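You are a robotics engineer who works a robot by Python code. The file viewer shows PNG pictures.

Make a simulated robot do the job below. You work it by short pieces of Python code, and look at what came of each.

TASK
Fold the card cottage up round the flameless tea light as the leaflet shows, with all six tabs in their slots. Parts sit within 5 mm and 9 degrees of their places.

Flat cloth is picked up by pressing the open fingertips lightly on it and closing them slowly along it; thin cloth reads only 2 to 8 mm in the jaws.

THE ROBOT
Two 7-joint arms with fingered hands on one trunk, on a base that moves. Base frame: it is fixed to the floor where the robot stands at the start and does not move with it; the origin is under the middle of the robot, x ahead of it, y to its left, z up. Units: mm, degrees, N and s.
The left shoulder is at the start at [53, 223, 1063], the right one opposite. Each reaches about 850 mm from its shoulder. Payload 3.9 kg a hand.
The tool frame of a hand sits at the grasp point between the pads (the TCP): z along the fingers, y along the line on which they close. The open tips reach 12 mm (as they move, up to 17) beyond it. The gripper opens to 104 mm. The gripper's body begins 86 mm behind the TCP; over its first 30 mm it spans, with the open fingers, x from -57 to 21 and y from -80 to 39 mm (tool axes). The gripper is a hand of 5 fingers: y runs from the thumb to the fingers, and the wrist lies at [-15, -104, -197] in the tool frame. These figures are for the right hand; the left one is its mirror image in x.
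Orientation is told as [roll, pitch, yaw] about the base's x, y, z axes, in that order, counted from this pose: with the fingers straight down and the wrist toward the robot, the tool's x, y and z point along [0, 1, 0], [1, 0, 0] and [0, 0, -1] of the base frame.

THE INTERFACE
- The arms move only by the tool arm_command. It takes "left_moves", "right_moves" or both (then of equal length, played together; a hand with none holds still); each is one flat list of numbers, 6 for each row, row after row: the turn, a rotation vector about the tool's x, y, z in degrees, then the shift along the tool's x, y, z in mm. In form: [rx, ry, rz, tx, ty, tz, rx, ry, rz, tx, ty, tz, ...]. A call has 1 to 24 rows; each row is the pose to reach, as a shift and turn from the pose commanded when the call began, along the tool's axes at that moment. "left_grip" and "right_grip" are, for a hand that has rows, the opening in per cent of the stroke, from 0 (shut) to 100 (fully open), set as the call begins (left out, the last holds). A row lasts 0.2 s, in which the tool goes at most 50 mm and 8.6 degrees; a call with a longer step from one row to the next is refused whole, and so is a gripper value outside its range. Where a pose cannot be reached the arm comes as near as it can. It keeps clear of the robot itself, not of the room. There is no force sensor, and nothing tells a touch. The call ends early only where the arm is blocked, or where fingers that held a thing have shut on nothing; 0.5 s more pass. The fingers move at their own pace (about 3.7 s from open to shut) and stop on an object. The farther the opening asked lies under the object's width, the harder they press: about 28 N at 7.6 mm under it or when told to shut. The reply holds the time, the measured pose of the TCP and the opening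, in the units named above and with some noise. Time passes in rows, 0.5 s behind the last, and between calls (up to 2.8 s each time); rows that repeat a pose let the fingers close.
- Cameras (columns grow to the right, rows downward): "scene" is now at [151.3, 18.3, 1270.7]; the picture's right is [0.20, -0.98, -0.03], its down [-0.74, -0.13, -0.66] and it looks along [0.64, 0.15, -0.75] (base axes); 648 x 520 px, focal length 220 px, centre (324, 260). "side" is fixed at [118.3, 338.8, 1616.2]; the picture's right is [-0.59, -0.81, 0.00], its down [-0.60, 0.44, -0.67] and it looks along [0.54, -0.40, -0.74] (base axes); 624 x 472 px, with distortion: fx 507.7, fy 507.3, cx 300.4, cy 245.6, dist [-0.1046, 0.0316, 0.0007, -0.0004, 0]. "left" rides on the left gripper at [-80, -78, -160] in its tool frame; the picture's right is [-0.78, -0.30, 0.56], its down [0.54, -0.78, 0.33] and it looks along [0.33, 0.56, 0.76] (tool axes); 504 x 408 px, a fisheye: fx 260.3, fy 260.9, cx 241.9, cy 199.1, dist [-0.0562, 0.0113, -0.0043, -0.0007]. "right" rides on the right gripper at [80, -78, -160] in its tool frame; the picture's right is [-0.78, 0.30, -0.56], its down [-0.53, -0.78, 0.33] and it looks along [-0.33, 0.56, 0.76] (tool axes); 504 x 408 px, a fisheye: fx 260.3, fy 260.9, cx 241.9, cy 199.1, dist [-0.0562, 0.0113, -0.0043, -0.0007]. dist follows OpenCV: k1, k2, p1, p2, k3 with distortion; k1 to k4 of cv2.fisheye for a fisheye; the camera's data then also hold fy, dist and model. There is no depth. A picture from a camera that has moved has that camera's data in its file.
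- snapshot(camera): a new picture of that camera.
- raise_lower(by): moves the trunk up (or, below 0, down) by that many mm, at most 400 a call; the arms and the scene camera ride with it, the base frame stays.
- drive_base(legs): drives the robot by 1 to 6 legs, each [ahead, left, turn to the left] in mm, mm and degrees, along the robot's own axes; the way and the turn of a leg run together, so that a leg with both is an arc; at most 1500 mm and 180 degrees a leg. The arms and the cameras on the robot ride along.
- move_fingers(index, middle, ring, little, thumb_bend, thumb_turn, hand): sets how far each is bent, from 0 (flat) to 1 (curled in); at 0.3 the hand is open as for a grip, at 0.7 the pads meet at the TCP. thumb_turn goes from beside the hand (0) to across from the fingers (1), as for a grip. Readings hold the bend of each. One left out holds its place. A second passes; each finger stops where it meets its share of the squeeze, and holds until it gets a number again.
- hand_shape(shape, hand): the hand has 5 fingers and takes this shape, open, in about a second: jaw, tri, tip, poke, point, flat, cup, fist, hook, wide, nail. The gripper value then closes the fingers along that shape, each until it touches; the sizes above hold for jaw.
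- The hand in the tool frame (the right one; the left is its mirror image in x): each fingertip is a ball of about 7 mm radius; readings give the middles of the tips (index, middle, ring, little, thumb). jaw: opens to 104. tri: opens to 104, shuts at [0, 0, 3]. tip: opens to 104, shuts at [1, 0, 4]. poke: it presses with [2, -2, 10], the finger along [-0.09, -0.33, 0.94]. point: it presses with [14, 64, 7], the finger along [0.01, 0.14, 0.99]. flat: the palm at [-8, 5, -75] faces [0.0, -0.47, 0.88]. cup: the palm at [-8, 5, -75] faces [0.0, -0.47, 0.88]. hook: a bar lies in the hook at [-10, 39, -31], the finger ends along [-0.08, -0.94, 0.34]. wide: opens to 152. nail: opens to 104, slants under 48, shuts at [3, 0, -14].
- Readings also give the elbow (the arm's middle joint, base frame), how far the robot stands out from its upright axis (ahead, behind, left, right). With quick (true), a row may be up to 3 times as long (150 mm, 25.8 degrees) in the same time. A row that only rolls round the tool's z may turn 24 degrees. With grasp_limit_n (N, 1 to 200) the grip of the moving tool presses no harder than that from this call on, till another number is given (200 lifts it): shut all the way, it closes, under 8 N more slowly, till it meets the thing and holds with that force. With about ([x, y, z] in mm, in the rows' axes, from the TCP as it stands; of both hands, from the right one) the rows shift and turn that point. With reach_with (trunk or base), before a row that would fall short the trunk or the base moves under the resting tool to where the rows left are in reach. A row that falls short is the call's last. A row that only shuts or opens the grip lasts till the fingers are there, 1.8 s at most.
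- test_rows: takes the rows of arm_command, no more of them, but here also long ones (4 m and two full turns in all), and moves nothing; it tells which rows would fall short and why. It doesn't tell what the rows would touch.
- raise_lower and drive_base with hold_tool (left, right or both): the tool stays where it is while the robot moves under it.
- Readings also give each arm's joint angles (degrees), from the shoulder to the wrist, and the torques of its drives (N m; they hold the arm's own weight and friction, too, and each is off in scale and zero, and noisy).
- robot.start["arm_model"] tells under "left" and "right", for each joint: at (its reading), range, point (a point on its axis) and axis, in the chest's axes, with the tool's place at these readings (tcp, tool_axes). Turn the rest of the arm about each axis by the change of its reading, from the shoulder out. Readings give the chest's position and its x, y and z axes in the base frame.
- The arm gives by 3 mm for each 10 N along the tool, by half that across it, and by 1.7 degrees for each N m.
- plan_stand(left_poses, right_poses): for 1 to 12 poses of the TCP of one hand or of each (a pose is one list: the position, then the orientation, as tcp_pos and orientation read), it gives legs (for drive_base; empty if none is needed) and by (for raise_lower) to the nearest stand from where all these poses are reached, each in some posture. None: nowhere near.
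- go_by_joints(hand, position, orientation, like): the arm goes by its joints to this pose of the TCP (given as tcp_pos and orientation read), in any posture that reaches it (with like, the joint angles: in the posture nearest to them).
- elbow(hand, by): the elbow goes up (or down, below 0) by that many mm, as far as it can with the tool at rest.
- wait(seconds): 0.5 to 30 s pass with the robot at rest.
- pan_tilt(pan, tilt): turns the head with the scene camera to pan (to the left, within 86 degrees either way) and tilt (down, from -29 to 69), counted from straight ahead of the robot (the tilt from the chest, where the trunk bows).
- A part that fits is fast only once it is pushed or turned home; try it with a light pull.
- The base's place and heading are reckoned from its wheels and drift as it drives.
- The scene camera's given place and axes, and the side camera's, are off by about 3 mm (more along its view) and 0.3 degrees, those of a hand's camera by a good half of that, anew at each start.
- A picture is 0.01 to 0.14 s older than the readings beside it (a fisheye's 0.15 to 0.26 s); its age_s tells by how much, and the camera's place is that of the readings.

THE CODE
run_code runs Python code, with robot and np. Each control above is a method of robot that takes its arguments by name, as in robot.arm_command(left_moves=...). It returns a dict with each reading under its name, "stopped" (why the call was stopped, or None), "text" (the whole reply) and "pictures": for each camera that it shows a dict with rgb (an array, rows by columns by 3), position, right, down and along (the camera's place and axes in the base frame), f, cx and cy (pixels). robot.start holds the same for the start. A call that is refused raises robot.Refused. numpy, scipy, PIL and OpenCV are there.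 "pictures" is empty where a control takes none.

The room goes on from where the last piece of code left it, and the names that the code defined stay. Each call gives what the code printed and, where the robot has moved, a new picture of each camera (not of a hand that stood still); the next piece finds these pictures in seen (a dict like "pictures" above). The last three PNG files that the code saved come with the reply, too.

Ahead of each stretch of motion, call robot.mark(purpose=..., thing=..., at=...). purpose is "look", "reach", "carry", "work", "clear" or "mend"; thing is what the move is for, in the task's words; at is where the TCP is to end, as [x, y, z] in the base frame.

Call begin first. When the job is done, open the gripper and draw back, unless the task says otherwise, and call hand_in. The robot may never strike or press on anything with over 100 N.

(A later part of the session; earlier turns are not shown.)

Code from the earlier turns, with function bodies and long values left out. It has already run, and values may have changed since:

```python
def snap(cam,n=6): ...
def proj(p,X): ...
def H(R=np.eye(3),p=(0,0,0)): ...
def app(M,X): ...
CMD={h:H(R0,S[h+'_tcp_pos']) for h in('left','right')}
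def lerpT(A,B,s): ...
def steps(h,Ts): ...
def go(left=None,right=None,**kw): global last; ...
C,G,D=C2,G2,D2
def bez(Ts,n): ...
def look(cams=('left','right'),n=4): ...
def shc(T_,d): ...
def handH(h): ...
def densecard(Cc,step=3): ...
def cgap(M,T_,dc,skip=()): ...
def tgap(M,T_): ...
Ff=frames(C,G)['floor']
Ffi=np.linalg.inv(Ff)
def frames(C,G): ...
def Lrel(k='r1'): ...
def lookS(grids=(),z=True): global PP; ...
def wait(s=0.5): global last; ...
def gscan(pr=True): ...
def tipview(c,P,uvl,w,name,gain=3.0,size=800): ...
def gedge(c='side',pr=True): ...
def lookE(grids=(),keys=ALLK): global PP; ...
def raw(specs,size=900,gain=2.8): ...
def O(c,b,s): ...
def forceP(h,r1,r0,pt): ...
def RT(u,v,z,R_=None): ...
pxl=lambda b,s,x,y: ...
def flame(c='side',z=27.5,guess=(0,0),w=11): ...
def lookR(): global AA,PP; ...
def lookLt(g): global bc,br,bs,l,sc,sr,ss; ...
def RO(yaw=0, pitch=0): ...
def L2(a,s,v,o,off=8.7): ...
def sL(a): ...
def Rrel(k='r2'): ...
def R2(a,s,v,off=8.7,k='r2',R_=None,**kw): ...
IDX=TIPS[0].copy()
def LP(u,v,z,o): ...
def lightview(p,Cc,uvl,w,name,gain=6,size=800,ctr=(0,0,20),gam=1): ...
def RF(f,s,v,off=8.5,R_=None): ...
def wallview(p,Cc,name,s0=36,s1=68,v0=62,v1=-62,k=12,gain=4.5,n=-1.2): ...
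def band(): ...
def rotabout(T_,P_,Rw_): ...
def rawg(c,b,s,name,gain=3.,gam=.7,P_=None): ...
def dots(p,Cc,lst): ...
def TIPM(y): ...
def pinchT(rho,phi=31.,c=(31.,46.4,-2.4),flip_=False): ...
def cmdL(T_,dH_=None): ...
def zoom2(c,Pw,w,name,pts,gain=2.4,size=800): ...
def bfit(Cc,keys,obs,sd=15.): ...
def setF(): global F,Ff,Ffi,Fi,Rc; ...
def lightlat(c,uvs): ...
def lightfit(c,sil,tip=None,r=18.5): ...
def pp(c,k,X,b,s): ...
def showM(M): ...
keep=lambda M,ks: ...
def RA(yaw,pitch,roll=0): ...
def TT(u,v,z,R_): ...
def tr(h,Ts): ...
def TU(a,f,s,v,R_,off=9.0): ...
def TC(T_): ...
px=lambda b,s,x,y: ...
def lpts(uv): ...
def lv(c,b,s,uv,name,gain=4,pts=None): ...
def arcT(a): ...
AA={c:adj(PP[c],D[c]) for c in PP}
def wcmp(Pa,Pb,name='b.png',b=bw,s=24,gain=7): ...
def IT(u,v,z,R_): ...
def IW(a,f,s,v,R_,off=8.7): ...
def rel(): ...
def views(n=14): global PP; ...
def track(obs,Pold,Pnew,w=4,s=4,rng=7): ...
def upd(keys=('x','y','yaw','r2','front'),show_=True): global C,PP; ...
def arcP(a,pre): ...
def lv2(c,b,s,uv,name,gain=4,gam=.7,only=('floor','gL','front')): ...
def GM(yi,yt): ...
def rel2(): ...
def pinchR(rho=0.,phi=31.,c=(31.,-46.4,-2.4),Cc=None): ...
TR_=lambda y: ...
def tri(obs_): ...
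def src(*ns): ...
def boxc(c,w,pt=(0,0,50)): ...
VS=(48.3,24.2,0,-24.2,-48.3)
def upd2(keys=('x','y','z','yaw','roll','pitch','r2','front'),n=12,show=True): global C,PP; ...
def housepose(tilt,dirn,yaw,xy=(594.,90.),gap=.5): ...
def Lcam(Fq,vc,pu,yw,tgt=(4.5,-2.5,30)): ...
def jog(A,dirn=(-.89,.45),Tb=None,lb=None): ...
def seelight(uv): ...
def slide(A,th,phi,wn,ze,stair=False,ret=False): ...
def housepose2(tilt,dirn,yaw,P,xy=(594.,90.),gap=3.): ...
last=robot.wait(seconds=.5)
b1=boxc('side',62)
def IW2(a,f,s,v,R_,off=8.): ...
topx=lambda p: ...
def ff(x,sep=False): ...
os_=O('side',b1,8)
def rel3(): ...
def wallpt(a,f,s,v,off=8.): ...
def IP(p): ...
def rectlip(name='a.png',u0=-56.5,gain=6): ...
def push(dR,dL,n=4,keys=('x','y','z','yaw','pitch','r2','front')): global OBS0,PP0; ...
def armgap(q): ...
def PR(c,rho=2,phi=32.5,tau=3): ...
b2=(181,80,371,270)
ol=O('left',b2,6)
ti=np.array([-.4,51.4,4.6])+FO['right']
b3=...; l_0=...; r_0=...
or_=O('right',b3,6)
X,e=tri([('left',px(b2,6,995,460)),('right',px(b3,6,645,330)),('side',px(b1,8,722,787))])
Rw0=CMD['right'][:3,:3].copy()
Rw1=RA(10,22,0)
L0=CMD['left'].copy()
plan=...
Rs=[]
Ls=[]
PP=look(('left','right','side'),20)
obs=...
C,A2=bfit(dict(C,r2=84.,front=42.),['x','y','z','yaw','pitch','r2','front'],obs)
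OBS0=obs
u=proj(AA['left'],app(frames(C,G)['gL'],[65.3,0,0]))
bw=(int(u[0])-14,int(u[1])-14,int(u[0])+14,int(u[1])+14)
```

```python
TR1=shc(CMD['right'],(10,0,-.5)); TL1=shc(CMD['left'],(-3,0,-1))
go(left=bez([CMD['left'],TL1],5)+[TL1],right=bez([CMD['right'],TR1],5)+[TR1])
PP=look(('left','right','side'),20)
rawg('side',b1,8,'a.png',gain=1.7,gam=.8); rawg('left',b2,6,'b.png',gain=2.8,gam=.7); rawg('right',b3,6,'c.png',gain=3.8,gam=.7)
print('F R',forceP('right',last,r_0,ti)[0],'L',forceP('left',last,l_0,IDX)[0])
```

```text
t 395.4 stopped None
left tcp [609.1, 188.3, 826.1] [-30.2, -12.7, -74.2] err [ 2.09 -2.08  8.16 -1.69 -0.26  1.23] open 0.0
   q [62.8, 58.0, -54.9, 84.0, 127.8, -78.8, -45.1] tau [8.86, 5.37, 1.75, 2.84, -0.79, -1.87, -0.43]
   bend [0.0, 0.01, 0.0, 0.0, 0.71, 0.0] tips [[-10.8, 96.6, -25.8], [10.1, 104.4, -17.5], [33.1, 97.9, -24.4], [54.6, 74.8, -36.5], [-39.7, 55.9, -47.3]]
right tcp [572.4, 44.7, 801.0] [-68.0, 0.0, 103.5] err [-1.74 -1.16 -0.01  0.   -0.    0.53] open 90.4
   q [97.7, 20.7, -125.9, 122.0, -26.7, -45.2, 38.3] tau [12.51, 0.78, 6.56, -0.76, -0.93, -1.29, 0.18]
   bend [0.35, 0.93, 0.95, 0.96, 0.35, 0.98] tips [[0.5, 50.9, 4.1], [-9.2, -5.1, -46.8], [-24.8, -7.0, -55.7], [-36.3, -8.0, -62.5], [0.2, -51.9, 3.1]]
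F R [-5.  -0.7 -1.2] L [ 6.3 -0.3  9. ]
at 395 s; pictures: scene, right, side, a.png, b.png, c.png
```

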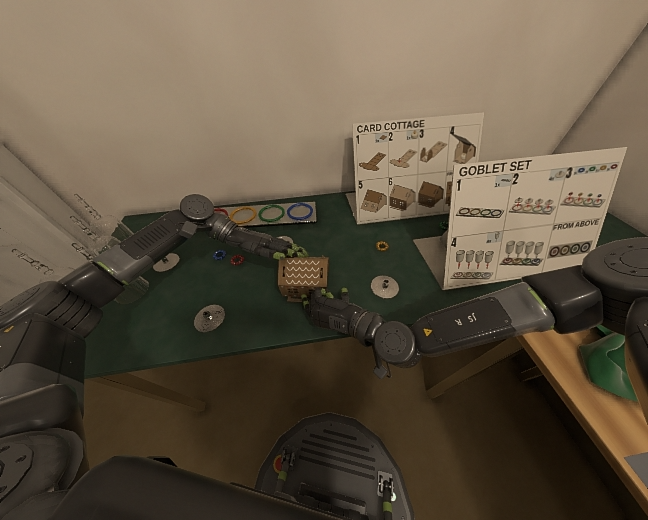

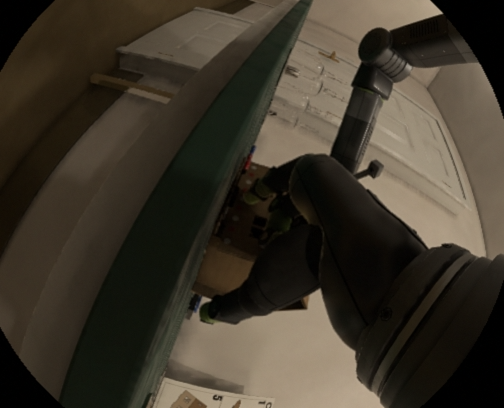

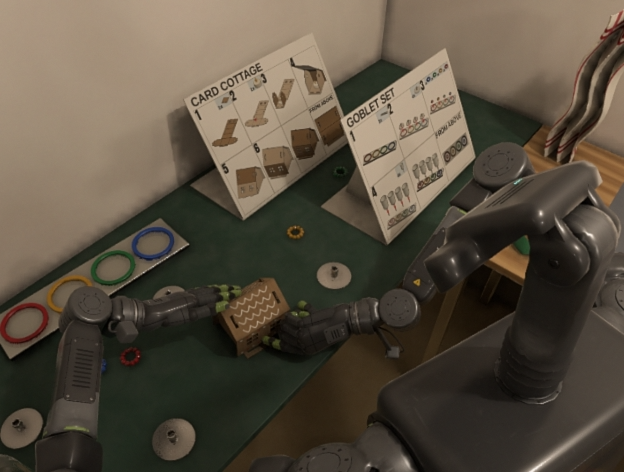

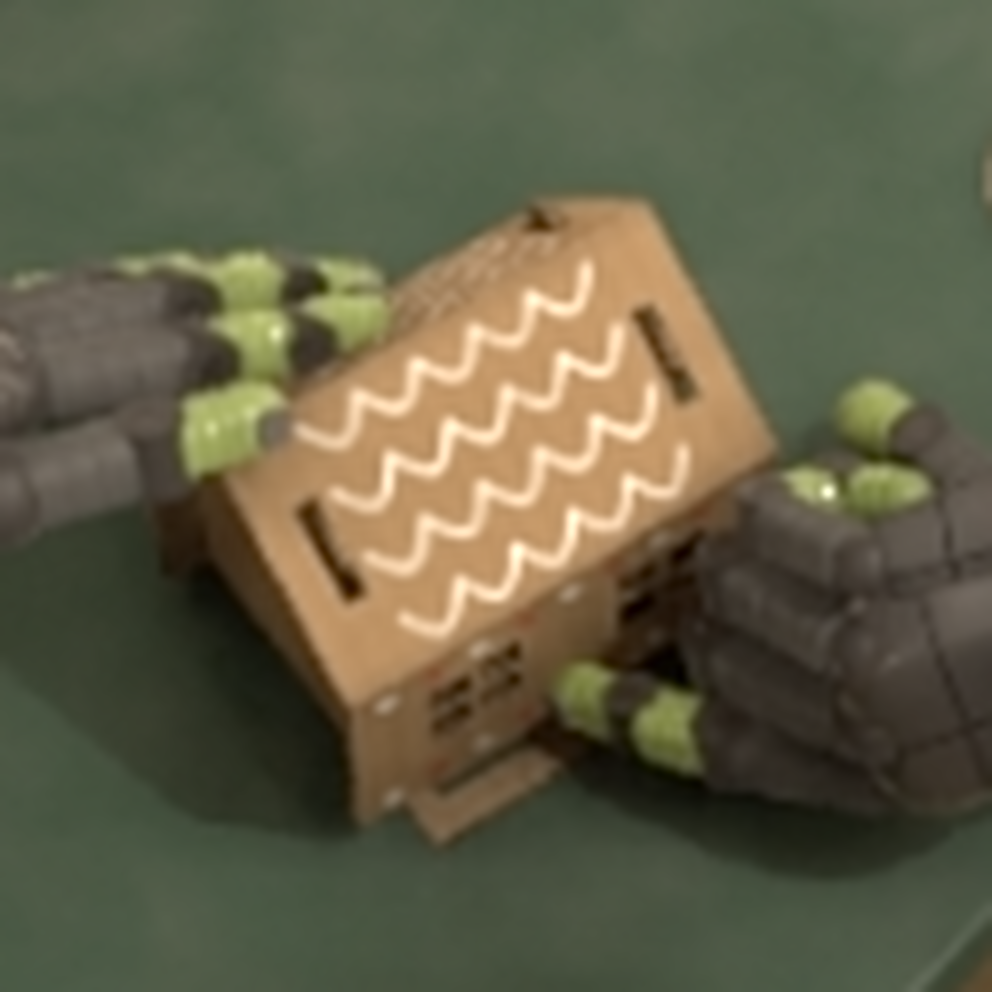

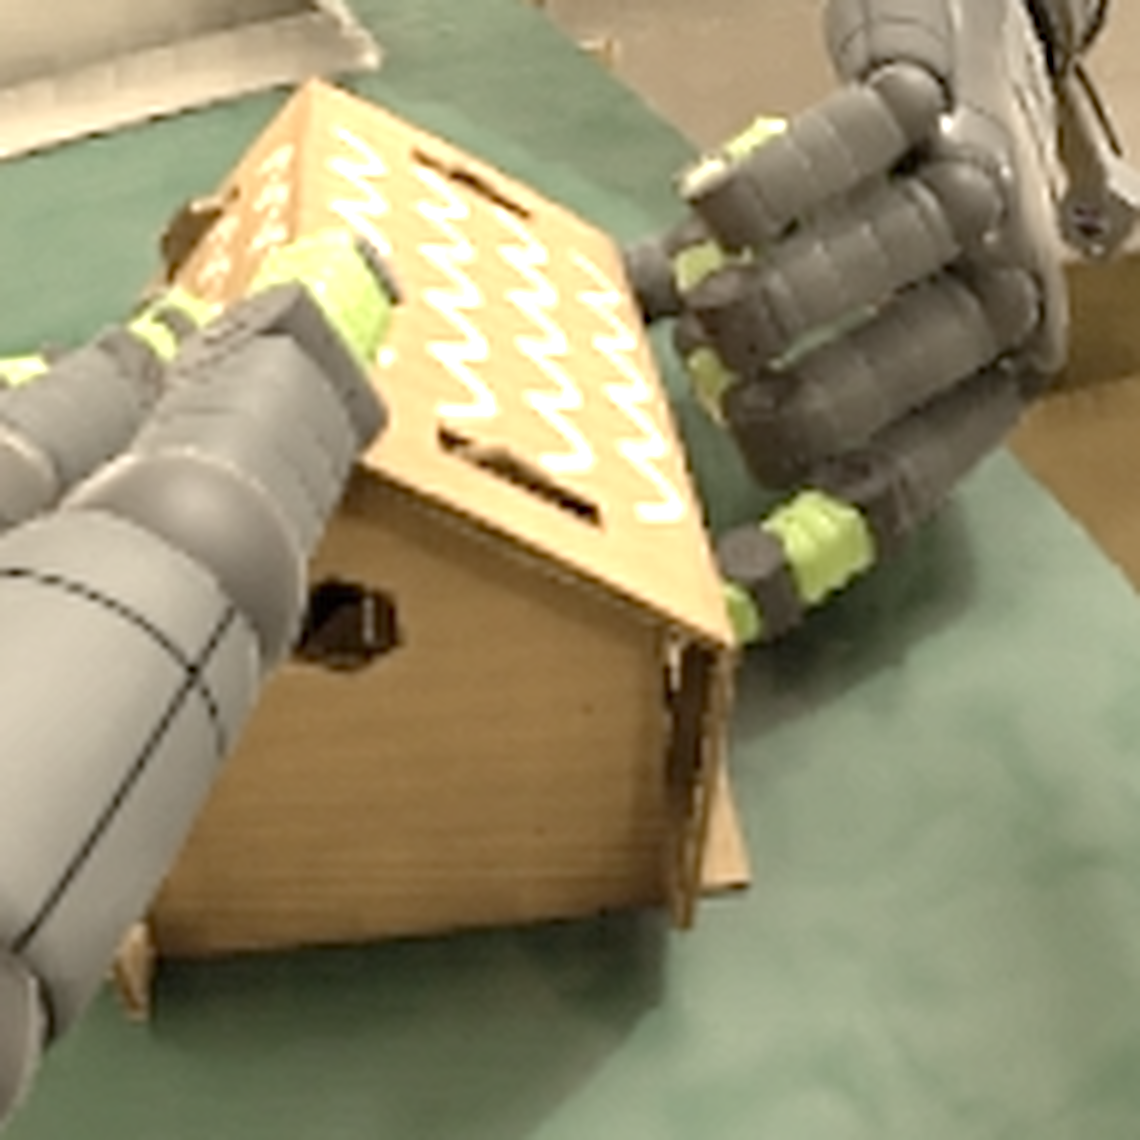

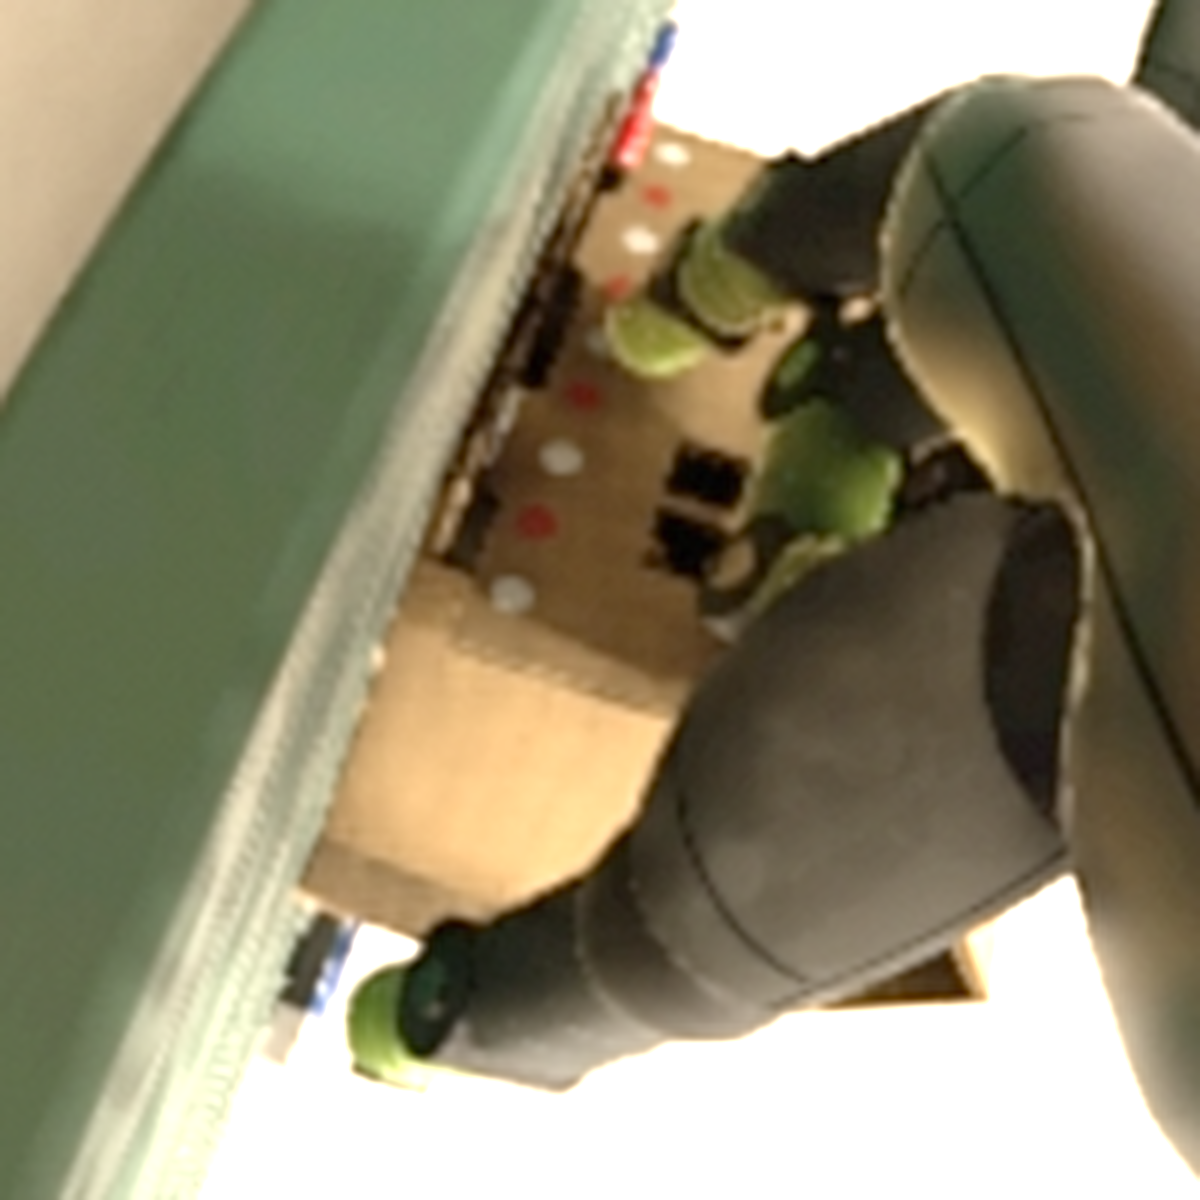

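```python
PP['left']=snap('left',50); PP['right']=snap('right',40)
obs=[os_('front',[6.7,v,-1.2],*p) for v,p in zip(VS,[(386,703),(480,648),(570,594)])]
obs+=[os_('front',[52.8,v,-1.2],*p) for v,p in zip(VS,[(396,796),(484,741)])]
obs+=[os_('r2',[0,-57.5,-1.2],650,201),os_('back',[0,57.5,0],170,577),os_('r2',[62.3,57.5,-1.2],350,708),os_('r2',[62.3,-57.5,-1.2],779,450),os_('floor',[-56.5,44.2,1.2],440,845)]
obs+=[ol('gL',[66.3,0,-1.2],345,625),ol('front',[58.6,57.5,0],681,927),ol('back',[0,57.5,0],138,1023),ol('r2',[62.3,57.5,0],730,647),ol('floor',[-56.5,44.2,1.2],750,884),ol('r2',[0,-57.5,-1.2],312,78),ol('r2',[62.3,-57.5,-1.2],616,242)]
obs+=[or_('front',[52.8,v,-1.2],*p) for v,p in zip((48.3,24.2,-24.2,-48.3),[(673,154),(640,241),(561,458),(511,595)])]
obs+=[or_('back',[0,-57.5,0],297,886),or_('floor',[-56.5,44.2,0],617,92),or_('r2',[0,-57.5,-1.2],985,998)]
C,A2=bfit(dict(C,r2=83.,front=58.),['x','y','z','yaw','pitch','r2','front'],obs); setF(); AA.update(A2); OBS0=obs; PP0=dict(PP); rel3()
u=proj(AA['left'],app(frames(C,G)['gL'],[65.3,0,0])); bw=(int(u[0])-14,int(u[1])-14,int(u[0])+14,int(u[1])+14)
lv2('left',bw,27,(-2.5,0),'b.png',gain=9,gam=.6,only=('gL','floor')); _=rectlip(u0=-45.)
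rawg('left',(275,180,315,245),18,'c.png',gain=4,gam=.65)
print(cgap(TR_(51),handH('right'),densecard(C),skip=('idx0',)),tgap(TR_(51),handH('right')))
```

```text
{'x': 613.1, 'y': 95.2, 'z': 784.3, 'yaw': 0.7, 'pitch': -0.3, 'r2': 83.0, 'front': 57.7} [ 0.2 -0.  -0.1 -0.1 -0.  -0.3 -0.2 -0.2 -0.2 -0.1 -0.2  0.7 -0.2  0.6 -0.1 -0.2 -0.1 -0.5  0.1  0.2  0.1  0.4  0.4  1.1  0.3 -1.  -0.2 -0.5 -0.1  0.1  0.5
  0.5 -1.1 -0.8 -0.1  0.5  0.2  0.2  0.  -0.   0.1 -0.4  0.2  0.4 -0.7 -0.6  0.2  0.1]
R idx on wall [47.4 -0.2 -8.9] floor [-53.3  -0.2  17.9] cmd [-47.8  -0.7  12.9] | L [[39.9, 6.7, -7.2], [17.3, -0.9, -7.7], [74.5, 48.6, -5.5]]
tab tip [-41.9  -0.    4.9] F R [-5.  -0.6 -1.2] L [ 6.3 -0.5  9. ]
(1.8, 'ring0', 'front') (13, 'idx0', 100, 'thumb0')
at 395 s; pictures: b.png, a.png, c.png
```

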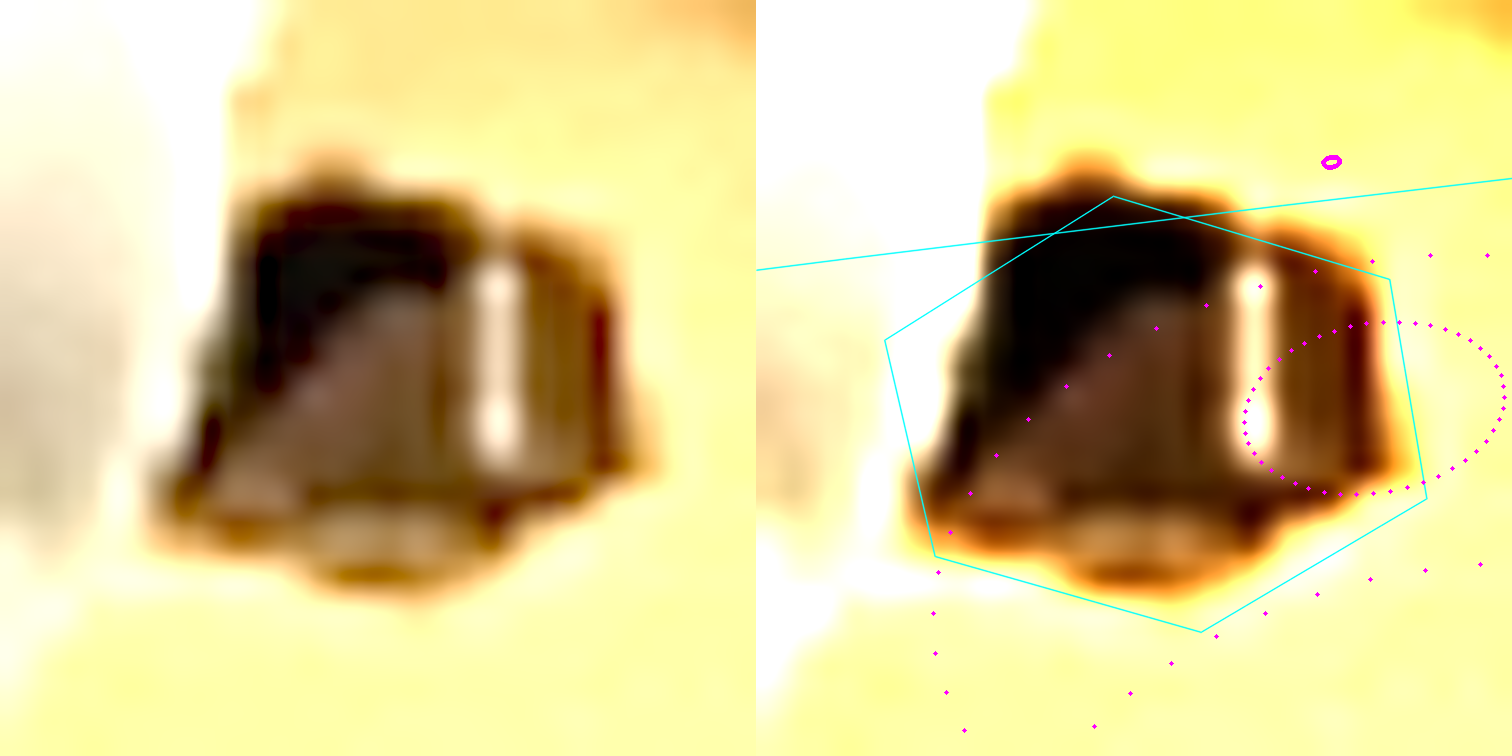

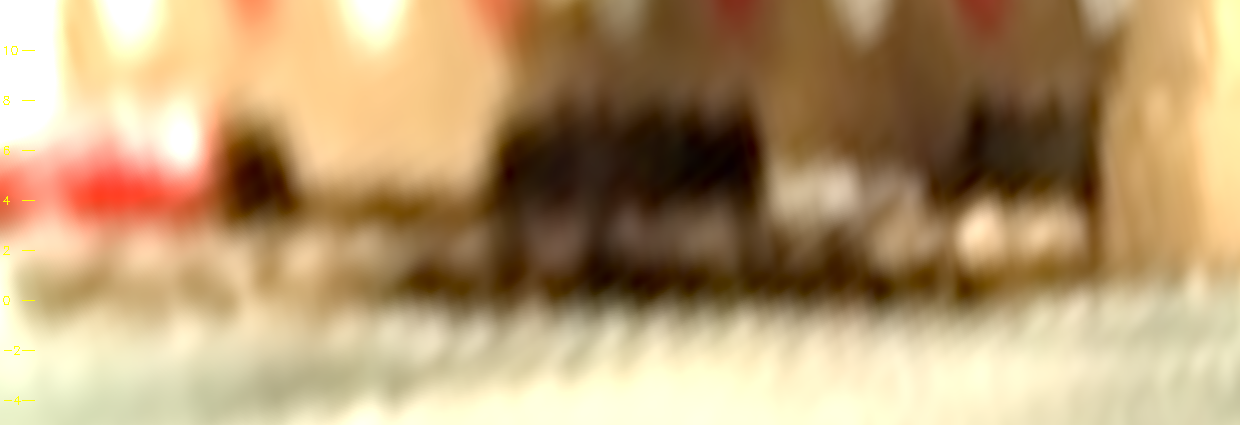

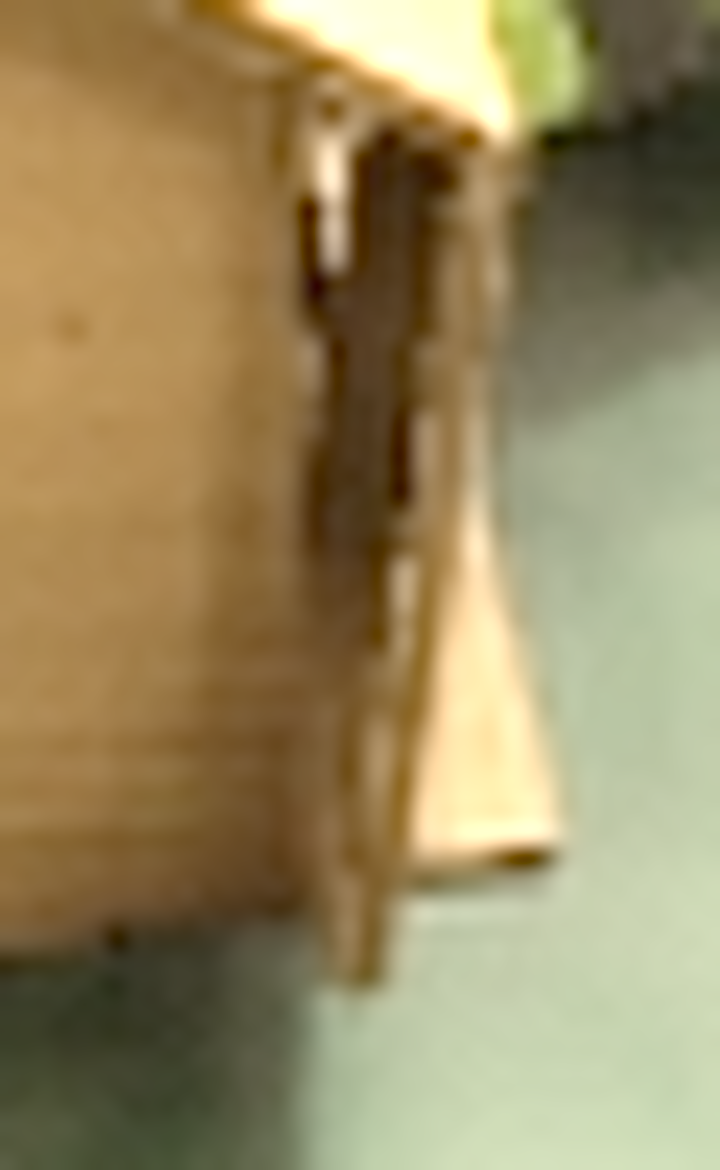

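```python
T0=CMD['right'].copy(); L0=CMD['left'].copy()
sq=[(.2,0),(.5,0),(.8,.1),(1,.35),(1,.65),(1,.9),(1,1),(1,1)]
robot.mark(purpose='work',thing='front wall tabs of the card cottage',at=shc(T0,(6,0,-5))[:3,3].round().tolist())
go(left=[shc(L0,np.array([-7,0,-4.5])*a) for a,b in sq],right=[shc(T0,(6*a,0,-5*b)) for a,b in sq])
upd2(('x','y','z','yaw','pitch','r2','front'),n=20,show=False); rel3()
rawg('side',b1,8,'a.png',gain=1.7,gam=.8); rawg('left',b2,6,'b.png',gain=2.8,gam=.7); rawg('right',b3,6,'c.png',gain=3.8,gam=.7)
```

```text
t 397.5 stopped None
left tcp [604.9, 187.2, 821.5] [-30.5, -12.9, -73.3] err [ 4.89 -3.1   8.06 -1.96 -0.04  2.07] open 0.0
   q [61.4, 58.8, -54.7, 85.2, 127.9, -77.2, -45.0] tau [7.25, 5.52, 0.54, 4.37, -0.83, -3.12, -0.6]
   bend [0.0, 0.0, 0.0, 0.0, 0.71, 0.0] tips [[-12.4, 100.3, -30.3], [10.7, 108.7, -21.2], [33.1, 97.9, -24.4], [54.6, 74.8, -36.5], [-39.7, 55.9, -47.3]]
right tcp [574.7, 46.5, 796.5] [-68.1, -0.5, 104.2] err [-5.44  0.57  0.49  0.51  0.02  1.23] open 90.0
   q [97.1, 20.6, -126.1, 120.4, -28.9, -43.6, 40.1] tau [12.19, 1.97, 5.53, -3.04, -0.25, -2.05, 0.09]
   bend [0.35, 0.93, 0.95, 0.96, 0.35, 0.98] tips [[0.0, 53.5, 4.1], [-9.2, -5.1, -46.8], [-24.8, -7.0, -55.7], [-36.3, -8.0, -62.5], [0.2, -51.9, 3.1]]
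17 pts, max 1.4 {'x': 616.8, 'y': 94.6, 'z': 784.8, 'yaw': -1.5, 'pitch': -2.2, 'r2': 83.4, 'front': 53.5}
R idx on wall [49.6  2.  -8.8] floor [-56.2   2.   15.9] cmd [-45.3  -1.8   8.8] | L [[40.6, 6.2, -8.1], [15.4, -1.0, -8.1], [74.3, 48.9, -0.9]]
tab tip [-45.9  -0.    4.3] F R [-9.2  0.4  1.7] L [10.9 -0.3 10. ]
at 398 s; pictures: scene, right, left, side, a.png, b.png, c.png
```

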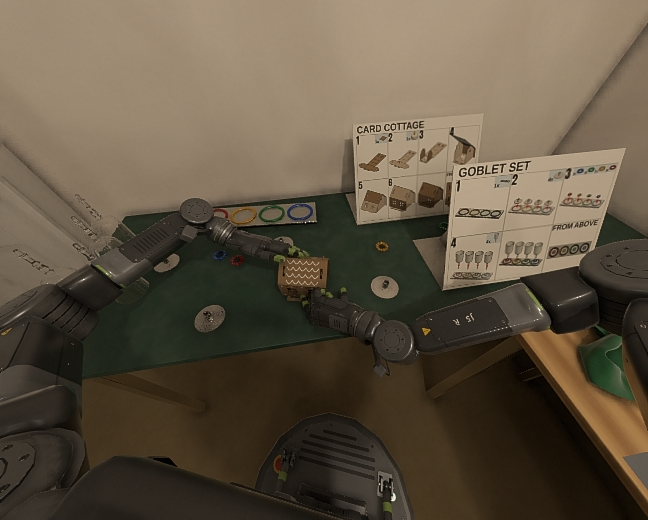

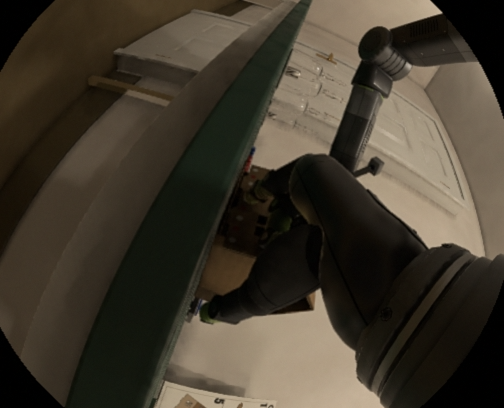

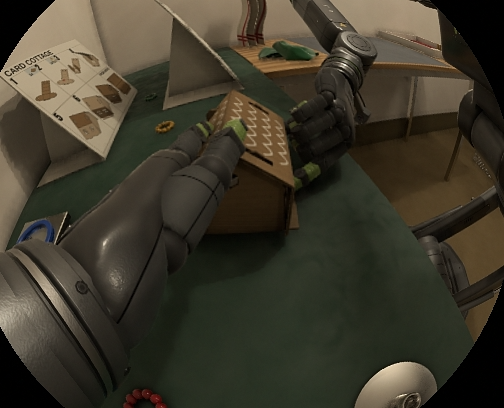

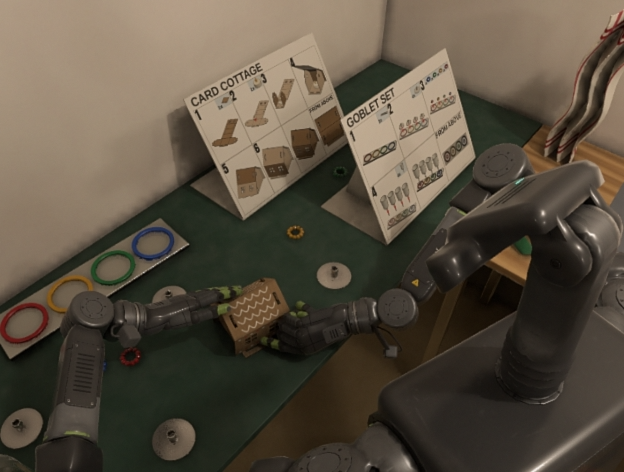

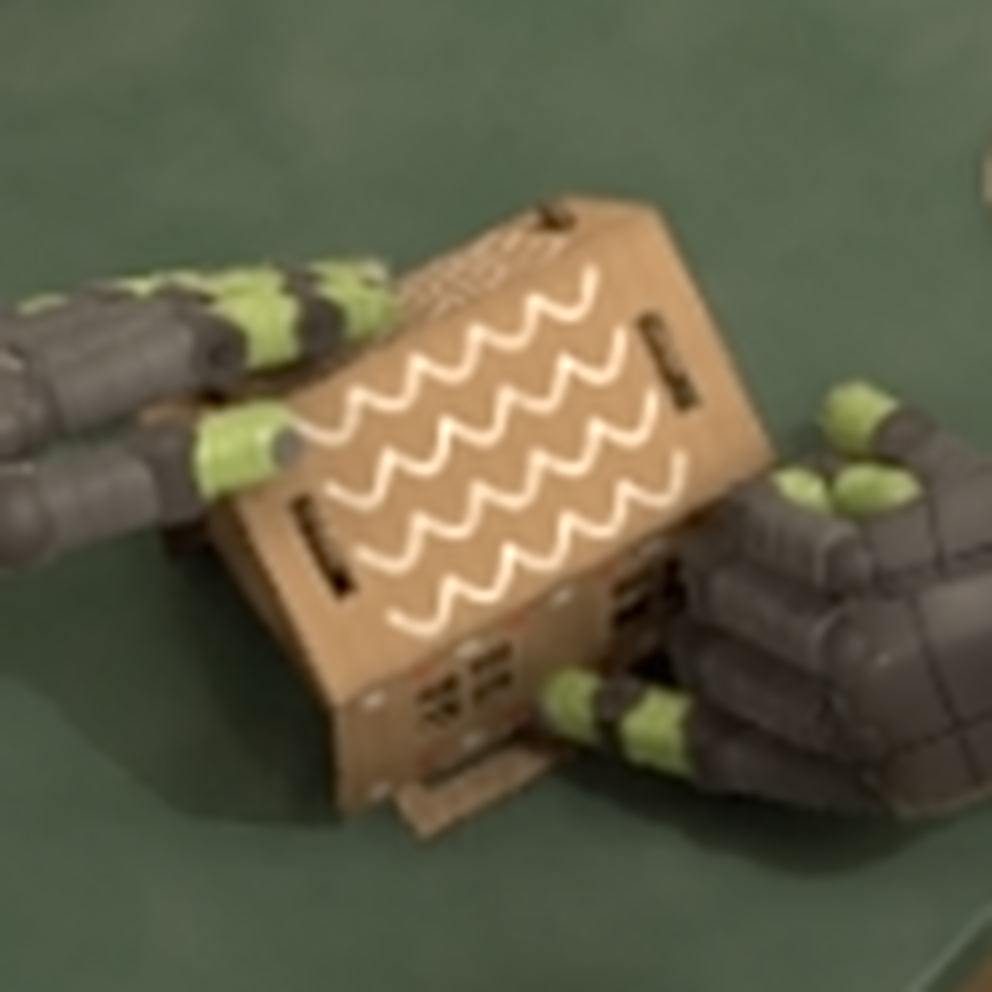

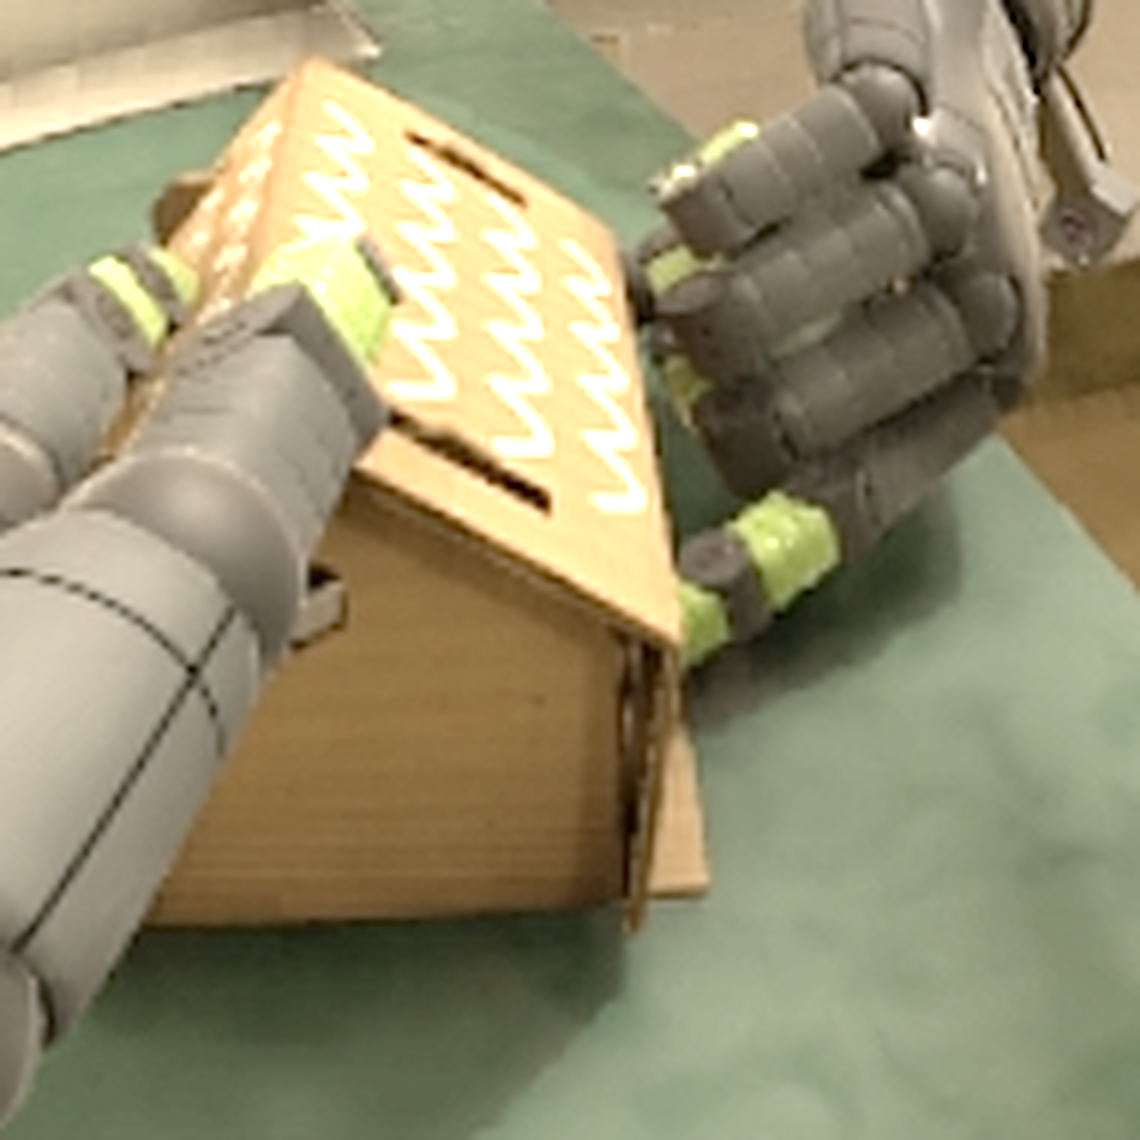

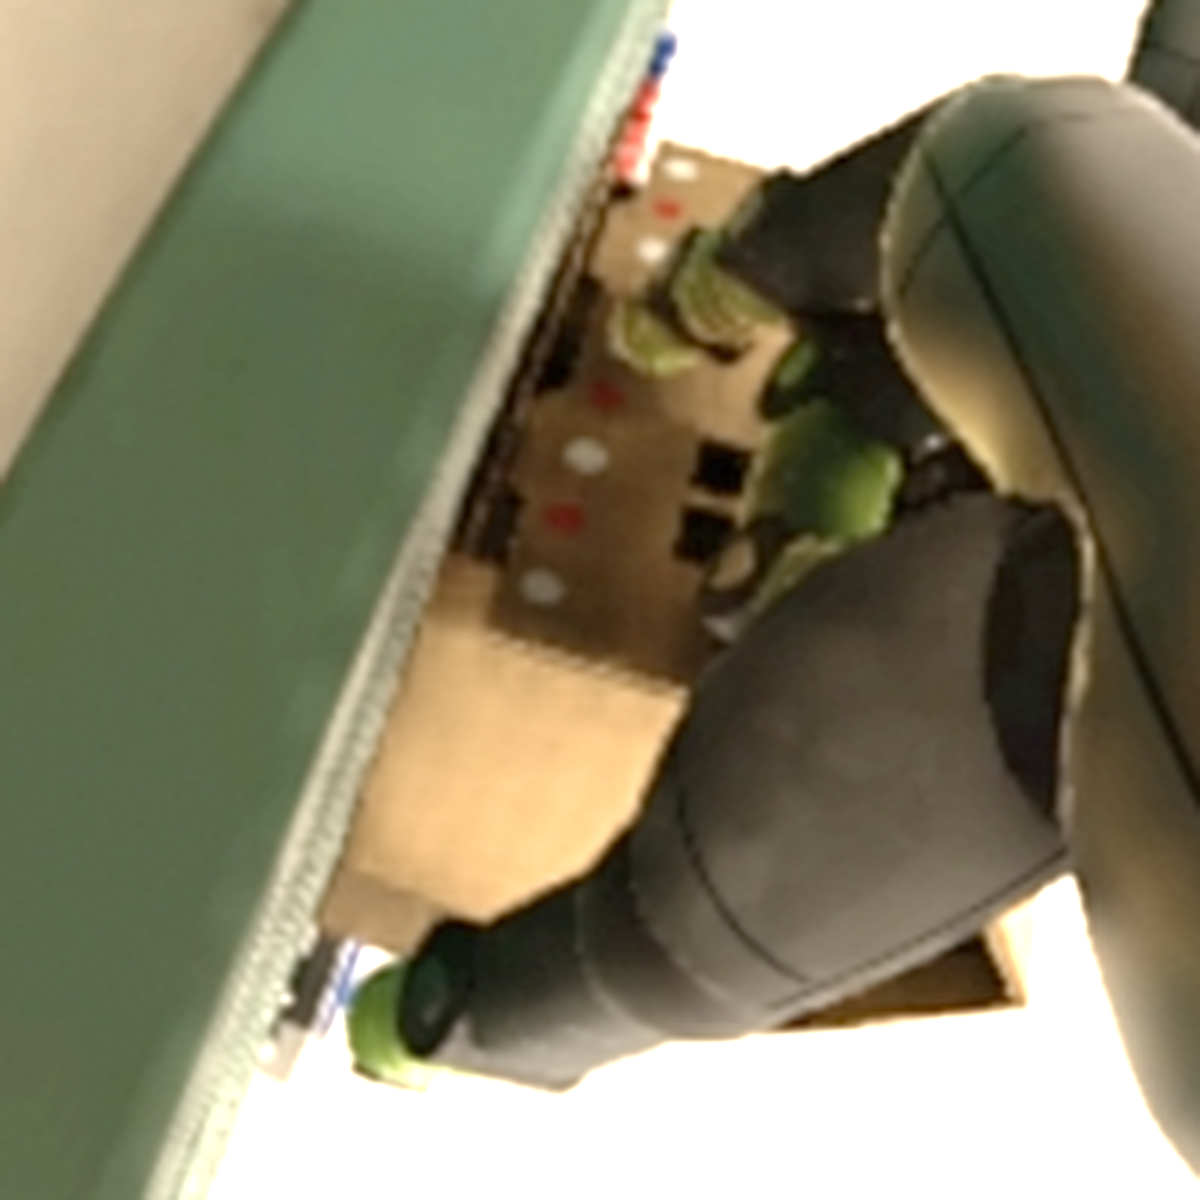

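```python
T0=CMD['right'].copy(); TR1=shc(T0,(-4.5,-.5,26))
robot.mark(purpose='work',thing='front wall tabs of the card cottage',at=TR1[:3,3].round().tolist())
go(right=bez([T0,TR1],8)+[TR1])
PP=look(('left','right','side'),20)
rawg('side',b1,8,'a.png',gain=1.7,gam=.8); rawg('left',b2,6,'b.png',gain=2.8,gam=.7); rawg('right',b3,6,'c.png',gain=3.8,gam=.7)
print('F R',forceP('right',last,r_0,ti)[0],'L',forceP('left',last,l_0,IDX)[0])
```

```text
t 399.8 stopped None
left tcp [605.2, 188.0, 825.3] [-30.6, -13.5, -73.0] err [ 5.19 -2.3  11.86 -2.57 -0.11  2.35] open 0.0
   q [61.2, 59.0, -54.3, 85.3, 128.5, -77.0, -45.2] tau [5.81, 5.2, -0.86, 4.54, -1.34, -3.17, -0.68]
   bend [0.0, 0.01, 0.0, 0.0, 0.71, 0.0] tips [[-11.8, 96.5, -25.9], [10.8, 104.3, -17.6], [33.1, 97.9, -24.4], [54.6, 74.8, -36.5], [-39.7, 55.9, -47.3]]
right tcp [569.7, 45.0, 818.9] [-67.3, 0.5, 104.5] err [-5.93 -0.55 -3.11 -0.65  0.56  1.53] open 89.4
   q [101.3, 20.9, -125.7, 124.0, -23.4, -43.9, 38.0] tau [16.72, 3.89, 9.19, -3.43, -1.56, -3.35, 0.1]
   bend [0.36, 0.93, 0.95, 0.96, 0.35, 0.98] tips [[0.0, 51.1, 4.0], [-9.2, -5.1, -46.8], [-24.8, -7.0, -55.7], [-36.3, -8.0, -62.5], [0.2, -51.9, 3.1]]
F R [-9.7  3.1 -8.2] L [11.2  1.3 12.6]
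at 400 s; pictures: scene, right, side, a.png, b.png, c.png
```

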